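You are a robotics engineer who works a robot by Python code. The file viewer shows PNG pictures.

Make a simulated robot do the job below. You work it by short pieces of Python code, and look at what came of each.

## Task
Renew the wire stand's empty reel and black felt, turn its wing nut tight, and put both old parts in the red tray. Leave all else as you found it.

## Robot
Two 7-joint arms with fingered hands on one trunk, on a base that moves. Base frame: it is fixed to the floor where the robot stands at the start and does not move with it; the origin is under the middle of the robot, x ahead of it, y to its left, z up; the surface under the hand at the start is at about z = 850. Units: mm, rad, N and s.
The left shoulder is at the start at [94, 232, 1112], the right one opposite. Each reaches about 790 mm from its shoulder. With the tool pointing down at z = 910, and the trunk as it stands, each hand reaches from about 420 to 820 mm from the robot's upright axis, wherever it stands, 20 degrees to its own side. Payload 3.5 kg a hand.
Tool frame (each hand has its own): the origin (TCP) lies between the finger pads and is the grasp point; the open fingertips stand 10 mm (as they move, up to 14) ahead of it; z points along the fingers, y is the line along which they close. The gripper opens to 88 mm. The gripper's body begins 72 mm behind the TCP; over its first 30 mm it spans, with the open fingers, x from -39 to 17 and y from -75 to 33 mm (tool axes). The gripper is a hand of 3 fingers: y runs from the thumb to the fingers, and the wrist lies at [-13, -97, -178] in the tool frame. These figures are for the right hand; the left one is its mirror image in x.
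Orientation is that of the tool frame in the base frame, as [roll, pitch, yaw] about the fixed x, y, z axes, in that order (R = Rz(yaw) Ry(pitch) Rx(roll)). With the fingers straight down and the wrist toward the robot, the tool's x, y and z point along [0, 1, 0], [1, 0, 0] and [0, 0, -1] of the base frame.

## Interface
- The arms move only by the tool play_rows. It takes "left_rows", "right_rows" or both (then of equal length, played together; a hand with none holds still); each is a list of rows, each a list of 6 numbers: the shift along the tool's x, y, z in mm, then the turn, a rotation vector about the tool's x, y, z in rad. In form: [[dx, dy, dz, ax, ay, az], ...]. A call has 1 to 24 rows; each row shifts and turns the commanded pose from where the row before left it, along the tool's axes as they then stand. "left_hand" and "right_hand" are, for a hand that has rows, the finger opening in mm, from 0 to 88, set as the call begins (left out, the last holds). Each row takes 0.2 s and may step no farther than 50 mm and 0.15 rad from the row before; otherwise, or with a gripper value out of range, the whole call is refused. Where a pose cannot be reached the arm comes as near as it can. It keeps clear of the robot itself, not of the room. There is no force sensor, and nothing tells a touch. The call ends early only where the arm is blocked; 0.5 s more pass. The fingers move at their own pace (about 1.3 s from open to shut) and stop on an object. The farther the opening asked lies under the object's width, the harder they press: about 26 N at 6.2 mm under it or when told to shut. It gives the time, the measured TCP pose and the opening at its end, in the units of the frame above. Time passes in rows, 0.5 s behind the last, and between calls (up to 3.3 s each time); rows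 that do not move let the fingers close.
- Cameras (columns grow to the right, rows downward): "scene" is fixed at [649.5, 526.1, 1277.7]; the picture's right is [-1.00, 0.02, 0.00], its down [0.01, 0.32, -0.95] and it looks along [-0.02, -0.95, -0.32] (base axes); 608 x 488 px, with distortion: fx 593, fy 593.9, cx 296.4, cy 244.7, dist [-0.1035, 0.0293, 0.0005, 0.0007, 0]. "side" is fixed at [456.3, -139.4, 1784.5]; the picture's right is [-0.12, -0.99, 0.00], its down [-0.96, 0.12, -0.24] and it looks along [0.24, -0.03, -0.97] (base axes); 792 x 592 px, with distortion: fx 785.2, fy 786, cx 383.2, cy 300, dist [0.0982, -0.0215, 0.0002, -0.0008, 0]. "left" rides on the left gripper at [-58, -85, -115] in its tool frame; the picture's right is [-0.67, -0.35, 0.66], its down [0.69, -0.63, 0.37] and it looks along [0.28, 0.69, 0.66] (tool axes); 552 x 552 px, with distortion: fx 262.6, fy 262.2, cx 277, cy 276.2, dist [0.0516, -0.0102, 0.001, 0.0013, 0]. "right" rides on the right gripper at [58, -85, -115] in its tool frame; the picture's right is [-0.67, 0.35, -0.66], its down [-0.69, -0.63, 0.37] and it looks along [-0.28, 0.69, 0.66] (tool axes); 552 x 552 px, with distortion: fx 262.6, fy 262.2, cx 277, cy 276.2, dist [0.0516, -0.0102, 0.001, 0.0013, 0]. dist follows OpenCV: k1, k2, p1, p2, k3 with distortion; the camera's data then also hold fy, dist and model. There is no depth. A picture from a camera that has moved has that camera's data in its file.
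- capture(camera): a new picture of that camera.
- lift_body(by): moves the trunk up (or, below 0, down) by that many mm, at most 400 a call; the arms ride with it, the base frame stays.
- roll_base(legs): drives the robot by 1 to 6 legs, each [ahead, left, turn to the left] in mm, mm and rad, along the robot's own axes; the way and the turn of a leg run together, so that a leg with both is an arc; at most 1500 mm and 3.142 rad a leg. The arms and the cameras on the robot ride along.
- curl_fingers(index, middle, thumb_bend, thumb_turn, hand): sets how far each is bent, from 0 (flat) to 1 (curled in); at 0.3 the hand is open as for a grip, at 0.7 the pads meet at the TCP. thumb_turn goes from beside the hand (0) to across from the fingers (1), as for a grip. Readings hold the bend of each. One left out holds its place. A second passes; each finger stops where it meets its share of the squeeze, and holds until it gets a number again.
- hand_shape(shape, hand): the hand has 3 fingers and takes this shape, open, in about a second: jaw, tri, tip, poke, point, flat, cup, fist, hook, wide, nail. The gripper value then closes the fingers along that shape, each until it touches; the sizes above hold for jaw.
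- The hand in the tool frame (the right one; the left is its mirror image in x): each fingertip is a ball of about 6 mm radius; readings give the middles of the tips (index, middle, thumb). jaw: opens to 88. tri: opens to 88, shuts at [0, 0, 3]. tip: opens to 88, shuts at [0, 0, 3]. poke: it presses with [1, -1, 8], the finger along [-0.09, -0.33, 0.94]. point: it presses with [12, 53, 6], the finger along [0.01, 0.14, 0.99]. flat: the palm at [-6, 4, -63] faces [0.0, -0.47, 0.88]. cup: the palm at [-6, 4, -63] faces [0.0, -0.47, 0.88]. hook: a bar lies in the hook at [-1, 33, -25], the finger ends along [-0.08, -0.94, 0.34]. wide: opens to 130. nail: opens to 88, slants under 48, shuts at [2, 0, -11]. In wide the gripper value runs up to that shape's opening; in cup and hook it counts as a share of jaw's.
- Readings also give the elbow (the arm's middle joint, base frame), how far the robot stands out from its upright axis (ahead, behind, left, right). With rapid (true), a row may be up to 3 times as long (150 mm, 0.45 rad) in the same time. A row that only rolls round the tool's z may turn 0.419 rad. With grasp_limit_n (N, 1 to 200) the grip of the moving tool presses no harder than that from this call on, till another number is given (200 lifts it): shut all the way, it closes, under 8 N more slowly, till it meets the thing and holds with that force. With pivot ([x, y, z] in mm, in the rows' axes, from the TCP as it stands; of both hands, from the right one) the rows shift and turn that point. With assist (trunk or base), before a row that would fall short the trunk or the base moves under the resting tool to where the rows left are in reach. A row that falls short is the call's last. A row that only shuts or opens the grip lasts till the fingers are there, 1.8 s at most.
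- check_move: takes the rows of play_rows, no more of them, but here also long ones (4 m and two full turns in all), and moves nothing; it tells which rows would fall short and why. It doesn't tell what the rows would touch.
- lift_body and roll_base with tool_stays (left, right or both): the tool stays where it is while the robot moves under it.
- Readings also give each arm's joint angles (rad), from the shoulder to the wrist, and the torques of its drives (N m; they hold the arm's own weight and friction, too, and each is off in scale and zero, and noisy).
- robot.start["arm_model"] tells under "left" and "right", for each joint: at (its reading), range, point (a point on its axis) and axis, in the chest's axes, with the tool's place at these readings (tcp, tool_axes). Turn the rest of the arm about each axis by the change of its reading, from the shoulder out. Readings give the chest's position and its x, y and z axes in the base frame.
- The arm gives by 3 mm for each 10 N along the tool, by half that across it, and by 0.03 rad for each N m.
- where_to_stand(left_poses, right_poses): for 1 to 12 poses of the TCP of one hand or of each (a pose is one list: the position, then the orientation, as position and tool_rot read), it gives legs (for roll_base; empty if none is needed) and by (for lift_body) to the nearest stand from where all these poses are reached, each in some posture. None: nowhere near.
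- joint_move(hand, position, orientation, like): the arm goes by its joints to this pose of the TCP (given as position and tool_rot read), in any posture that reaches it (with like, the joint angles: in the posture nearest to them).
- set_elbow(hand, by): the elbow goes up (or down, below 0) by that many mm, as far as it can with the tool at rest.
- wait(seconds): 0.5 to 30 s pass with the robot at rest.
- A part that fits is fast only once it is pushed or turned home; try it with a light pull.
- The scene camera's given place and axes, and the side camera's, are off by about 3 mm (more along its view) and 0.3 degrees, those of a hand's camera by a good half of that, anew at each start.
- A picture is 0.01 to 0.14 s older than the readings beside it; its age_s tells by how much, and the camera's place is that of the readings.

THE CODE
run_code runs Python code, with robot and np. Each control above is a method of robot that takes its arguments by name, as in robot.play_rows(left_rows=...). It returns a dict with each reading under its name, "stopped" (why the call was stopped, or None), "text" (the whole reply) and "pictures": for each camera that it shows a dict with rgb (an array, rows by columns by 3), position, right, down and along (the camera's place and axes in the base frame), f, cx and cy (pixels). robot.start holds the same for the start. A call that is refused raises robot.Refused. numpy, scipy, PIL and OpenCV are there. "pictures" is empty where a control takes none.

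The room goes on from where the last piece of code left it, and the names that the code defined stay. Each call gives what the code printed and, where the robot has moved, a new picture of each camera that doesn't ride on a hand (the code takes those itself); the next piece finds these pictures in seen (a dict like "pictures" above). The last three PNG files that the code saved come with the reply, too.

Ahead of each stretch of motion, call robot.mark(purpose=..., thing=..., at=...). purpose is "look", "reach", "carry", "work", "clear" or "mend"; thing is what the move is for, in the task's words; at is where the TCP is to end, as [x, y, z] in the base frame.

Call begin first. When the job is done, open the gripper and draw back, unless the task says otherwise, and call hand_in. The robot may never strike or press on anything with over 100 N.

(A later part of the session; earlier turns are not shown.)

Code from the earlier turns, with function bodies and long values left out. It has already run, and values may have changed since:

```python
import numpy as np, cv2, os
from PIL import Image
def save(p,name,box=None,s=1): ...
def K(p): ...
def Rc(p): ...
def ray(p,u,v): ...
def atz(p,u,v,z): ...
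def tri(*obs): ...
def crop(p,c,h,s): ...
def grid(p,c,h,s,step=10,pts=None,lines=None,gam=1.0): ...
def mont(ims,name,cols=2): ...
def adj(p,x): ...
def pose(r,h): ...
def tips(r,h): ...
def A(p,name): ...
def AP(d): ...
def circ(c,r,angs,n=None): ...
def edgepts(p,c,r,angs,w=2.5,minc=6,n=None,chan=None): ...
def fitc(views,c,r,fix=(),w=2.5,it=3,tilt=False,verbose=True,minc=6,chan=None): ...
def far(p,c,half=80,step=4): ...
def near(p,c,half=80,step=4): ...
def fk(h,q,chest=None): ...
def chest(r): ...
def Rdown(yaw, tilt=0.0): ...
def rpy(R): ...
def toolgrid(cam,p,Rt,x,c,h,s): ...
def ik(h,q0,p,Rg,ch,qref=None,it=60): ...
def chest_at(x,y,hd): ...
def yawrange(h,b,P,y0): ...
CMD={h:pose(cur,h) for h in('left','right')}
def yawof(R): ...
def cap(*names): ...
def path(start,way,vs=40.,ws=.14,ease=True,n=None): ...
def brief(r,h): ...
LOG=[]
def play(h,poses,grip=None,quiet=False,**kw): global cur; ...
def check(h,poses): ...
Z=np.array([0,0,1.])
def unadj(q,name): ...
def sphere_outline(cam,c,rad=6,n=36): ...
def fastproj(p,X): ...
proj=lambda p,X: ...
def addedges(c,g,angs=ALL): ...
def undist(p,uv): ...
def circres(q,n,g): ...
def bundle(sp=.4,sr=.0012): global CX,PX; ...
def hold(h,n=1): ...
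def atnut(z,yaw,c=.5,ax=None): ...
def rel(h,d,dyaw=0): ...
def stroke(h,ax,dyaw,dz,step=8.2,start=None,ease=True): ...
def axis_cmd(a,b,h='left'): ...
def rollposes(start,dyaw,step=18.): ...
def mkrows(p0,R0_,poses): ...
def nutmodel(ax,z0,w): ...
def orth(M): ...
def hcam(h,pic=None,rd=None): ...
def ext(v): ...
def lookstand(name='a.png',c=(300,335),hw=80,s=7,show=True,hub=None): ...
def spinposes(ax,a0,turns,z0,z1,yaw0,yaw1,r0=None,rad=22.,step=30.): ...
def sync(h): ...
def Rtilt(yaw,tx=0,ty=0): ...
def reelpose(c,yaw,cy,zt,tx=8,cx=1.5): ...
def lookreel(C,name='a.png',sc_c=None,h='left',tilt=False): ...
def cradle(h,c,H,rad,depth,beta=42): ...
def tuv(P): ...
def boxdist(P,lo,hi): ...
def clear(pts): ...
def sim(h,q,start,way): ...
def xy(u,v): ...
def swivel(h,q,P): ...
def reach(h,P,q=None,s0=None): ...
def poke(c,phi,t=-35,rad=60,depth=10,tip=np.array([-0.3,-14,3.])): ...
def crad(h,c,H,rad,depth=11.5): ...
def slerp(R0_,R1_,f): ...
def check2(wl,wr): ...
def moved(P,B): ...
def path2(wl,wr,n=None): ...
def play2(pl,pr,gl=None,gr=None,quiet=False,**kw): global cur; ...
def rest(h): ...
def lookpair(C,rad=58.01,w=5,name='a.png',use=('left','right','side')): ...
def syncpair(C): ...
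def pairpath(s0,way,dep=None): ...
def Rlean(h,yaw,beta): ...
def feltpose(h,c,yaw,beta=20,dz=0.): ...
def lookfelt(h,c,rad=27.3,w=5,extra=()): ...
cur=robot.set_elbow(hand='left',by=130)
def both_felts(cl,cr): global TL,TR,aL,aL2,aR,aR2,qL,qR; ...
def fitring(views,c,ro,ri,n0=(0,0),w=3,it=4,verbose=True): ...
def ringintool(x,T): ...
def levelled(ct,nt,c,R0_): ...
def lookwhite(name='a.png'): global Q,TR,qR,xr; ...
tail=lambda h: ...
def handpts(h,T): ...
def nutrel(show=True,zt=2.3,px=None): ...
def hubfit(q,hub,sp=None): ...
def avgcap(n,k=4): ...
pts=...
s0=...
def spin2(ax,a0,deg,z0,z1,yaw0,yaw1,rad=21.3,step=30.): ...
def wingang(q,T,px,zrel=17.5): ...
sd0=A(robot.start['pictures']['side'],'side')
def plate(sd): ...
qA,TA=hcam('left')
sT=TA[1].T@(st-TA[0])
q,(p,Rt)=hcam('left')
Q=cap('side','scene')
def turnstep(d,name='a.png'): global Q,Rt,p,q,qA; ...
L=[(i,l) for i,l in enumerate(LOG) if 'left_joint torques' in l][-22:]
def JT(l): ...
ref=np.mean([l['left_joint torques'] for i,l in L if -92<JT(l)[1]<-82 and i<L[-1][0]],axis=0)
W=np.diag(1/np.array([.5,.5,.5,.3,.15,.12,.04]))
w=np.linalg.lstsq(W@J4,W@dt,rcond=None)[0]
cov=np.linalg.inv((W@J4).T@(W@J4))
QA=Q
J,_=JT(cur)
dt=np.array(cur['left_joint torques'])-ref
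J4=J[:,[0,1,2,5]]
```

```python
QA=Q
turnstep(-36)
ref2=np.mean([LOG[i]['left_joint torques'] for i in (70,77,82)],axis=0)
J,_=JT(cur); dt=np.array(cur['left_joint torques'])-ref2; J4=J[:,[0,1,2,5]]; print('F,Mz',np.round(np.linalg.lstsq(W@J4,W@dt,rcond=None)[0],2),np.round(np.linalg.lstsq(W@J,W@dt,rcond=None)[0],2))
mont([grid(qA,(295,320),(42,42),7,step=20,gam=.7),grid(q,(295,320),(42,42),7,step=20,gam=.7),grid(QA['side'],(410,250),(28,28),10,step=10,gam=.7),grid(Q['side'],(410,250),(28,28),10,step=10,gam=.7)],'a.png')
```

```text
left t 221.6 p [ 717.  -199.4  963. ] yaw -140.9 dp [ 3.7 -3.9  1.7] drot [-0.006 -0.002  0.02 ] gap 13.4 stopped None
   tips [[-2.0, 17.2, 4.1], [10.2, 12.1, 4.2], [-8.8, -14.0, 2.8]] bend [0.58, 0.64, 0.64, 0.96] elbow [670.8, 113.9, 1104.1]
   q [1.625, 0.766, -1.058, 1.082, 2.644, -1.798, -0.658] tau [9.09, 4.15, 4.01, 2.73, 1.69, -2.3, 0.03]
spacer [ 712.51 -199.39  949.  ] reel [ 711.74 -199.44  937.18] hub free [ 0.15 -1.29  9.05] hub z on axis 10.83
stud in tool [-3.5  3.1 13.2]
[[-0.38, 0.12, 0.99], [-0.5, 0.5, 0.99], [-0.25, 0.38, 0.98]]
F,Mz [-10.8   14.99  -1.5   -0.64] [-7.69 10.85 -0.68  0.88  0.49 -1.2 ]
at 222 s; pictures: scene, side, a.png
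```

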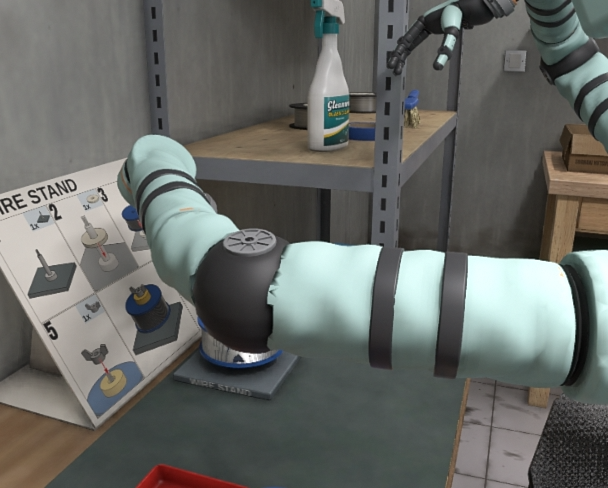

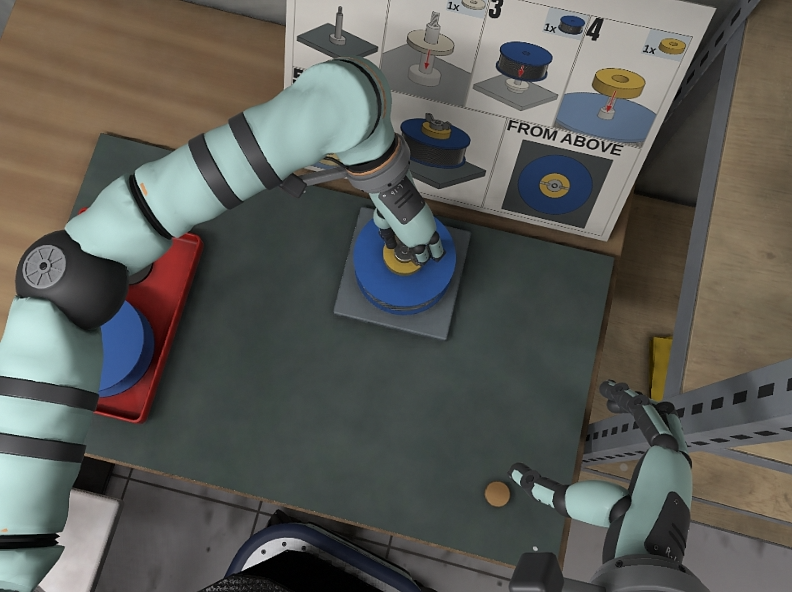

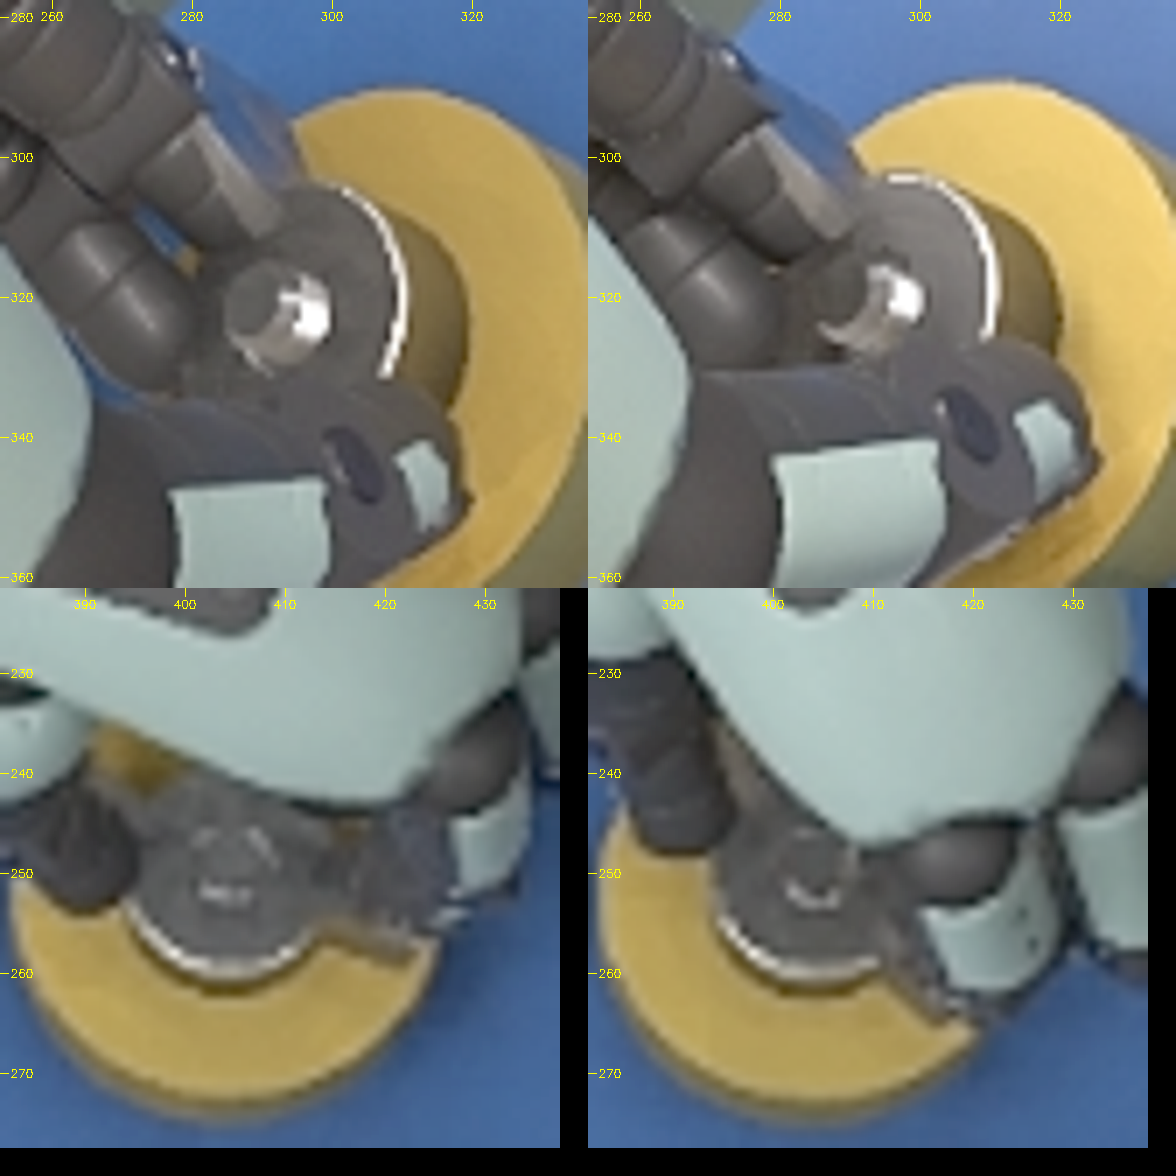

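```python
robot.mark(purpose="clear",thing="wing nut",at=[615,-60,1070])
axc=CMD['left'][0]+CMD['left'][1]@np.array([sT[0],sT[1],0])
ps=stroke('left',axc,28,1.0,step=6)
pe,Re=ps[-1]
ps+=path(ps[-1],[(pe+45*Z,Rdown(-105),18),(np.array([680,-150,1050.]),Rdown(-88),32),(np.array([615,-60,1070.]),Rdown(-65),35)])
r=check('left',ps)
if 'every row' in r['text']:
    r=play('left',ps,grip=70)
    sd=avgcap('side'); sc=avgcap('scene'); print(np.array(plate(sd),float).tolist())
    mont([grid(sd,(405,255),(60,60),5,step=20,gam=.7),grid(sc,(238,335),(75,75),4,step=20,gam=.7),grid(sc,(240,302),(20,20),15,step=5,pts=pts,gam=.7),grid(s0,(240,302),(20,20),15,step=5,pts=pts,gam=.7)],'a.png')
```

```text
every row is in reach
left fingertips at the last pose, as now bent (base frame): [[622.0, -75.0, 1066.0], [629.0, -65.0, 1067.0], [601.0, -50.0, 1067.0]]
left t 225.7 p [ 616.5  -59.4 1070.6] yaw -65.1 dp [1.5 0.6 0.6] drot [-0.005 -0.    -0.002] gap 71.8 stopped None
   tips [[-5.0, 40.2, 3.5], [8.6, 39.9, 3.1], [0.8, -42.5, 3.2]] bend [0.38, 0.39, 0.37, 0.98] elbow [623.9, 321.1, 1219.7]
   q [1.943, 1.536, -1.215, 2.302, 2.032, -1.335, 1.127] tau [5.88, 1.56, 6.82, -2.12, -0.08, 0.09, -0.02]
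[[-0.38, 0.0, 0.98], [-0.5, 0.5, 0.99], [-0.25, 0.38, 0.98]]
at 226 s; pictures: scene, side, a.png
```

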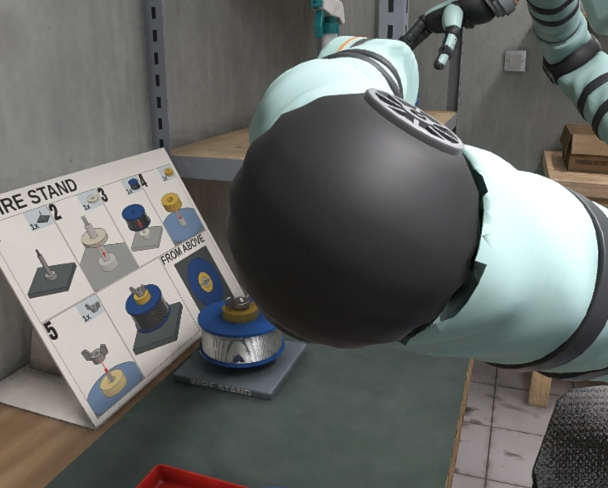

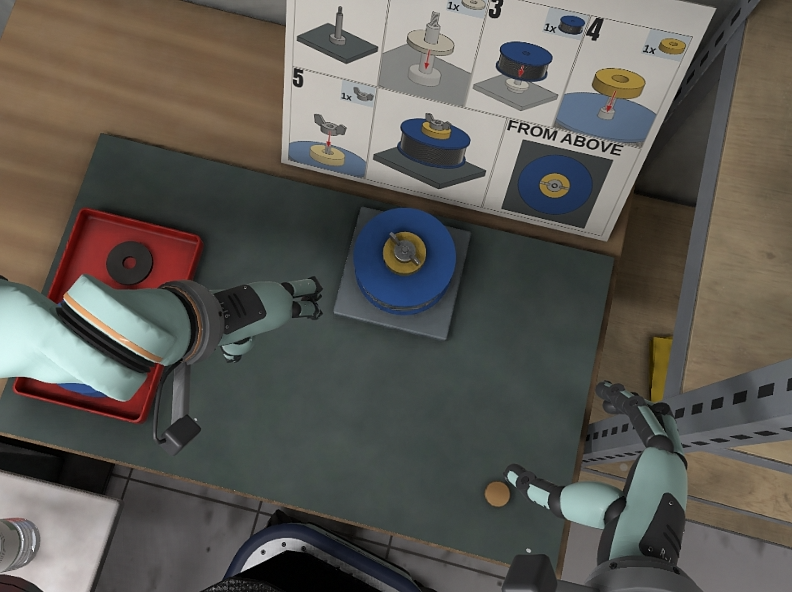

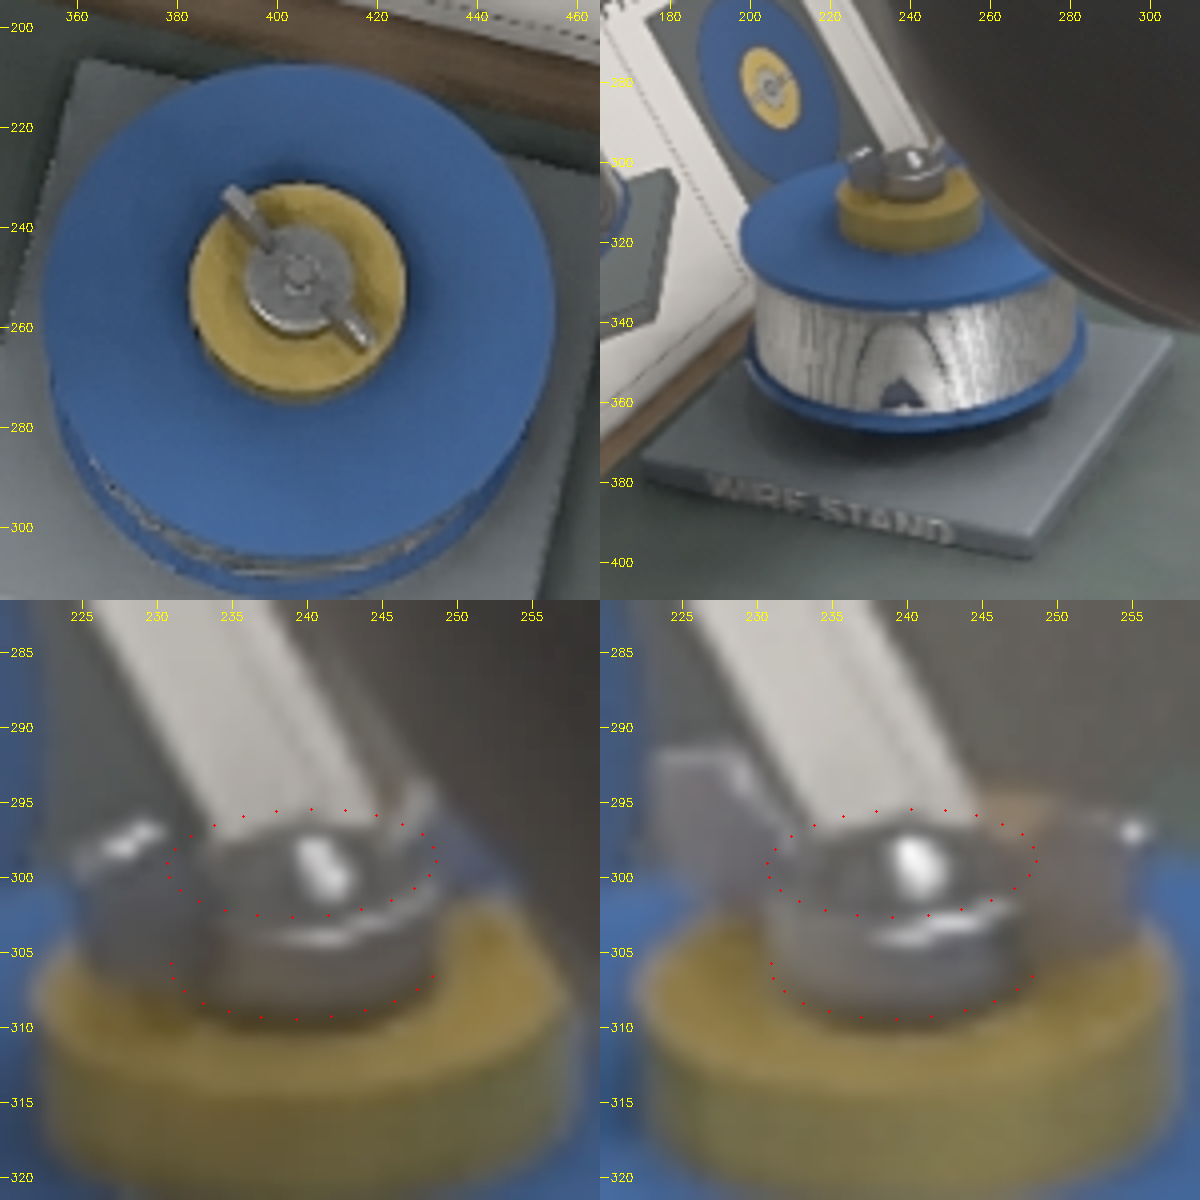

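```python
qL,_=hcam('left'); qR,_=hcam('right'); Qf=cap('side','scene')
Image.fromarray(np.vstack([np.hstack([sd0['rgb'],Qf['side']['rgb']])])).save('a.png')
Image.fromarray(np.hstack([qL['rgb'],qR['rgb']])).save('b.png')
Image.fromarray(np.hstack([s0['rgb'],Qf['scene']['rgb']])).save('c.png')
w1=atz(Qf['side'],418.6,263.8,967.3); print('wing heading',np.degrees(np.arctan2(*(w1-np.array([712.9,-199.0,0]))[[1,0]])))
```

```text
wing heading -148.24886939382418
at 226 s; pictures: a.png, b.png, c.png
```

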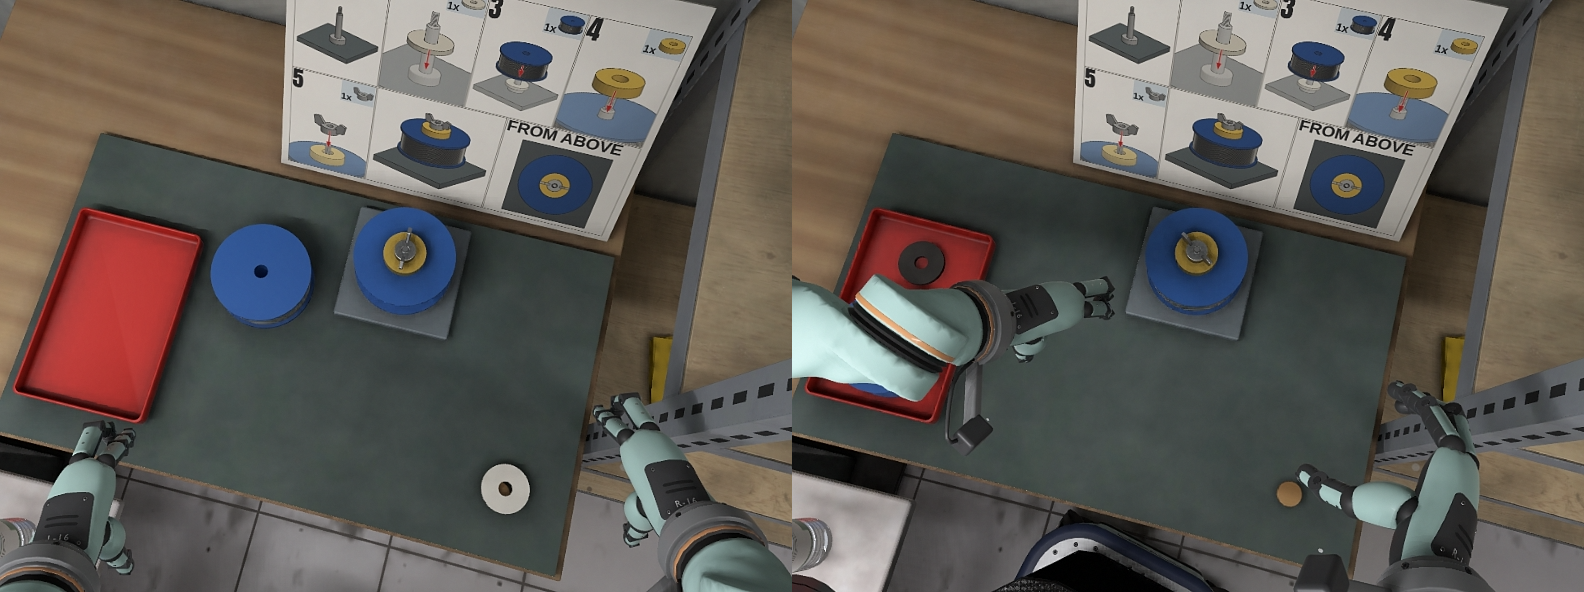

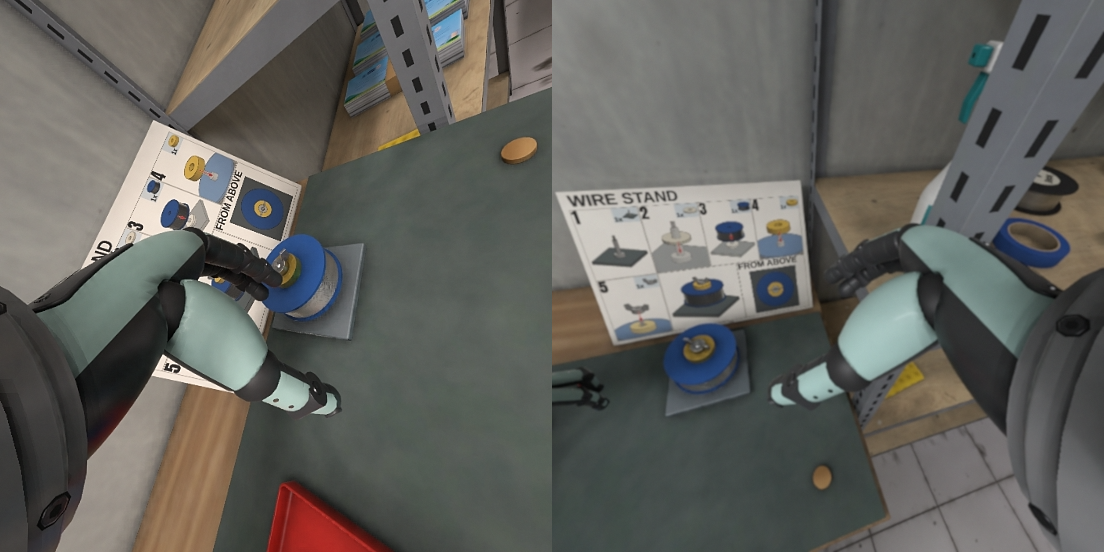

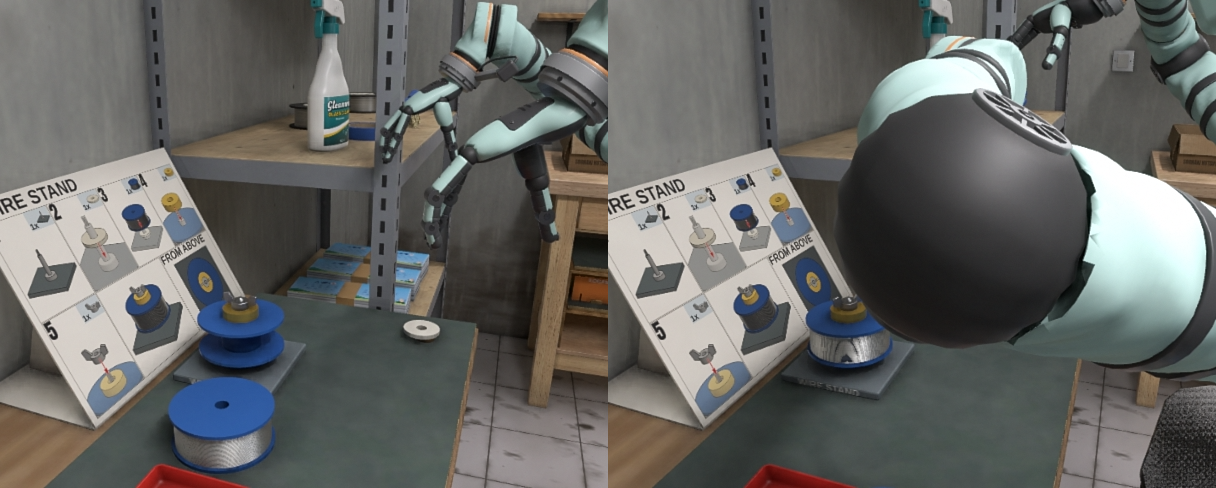

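Request:
hand_in()

```text
Handed in.
```

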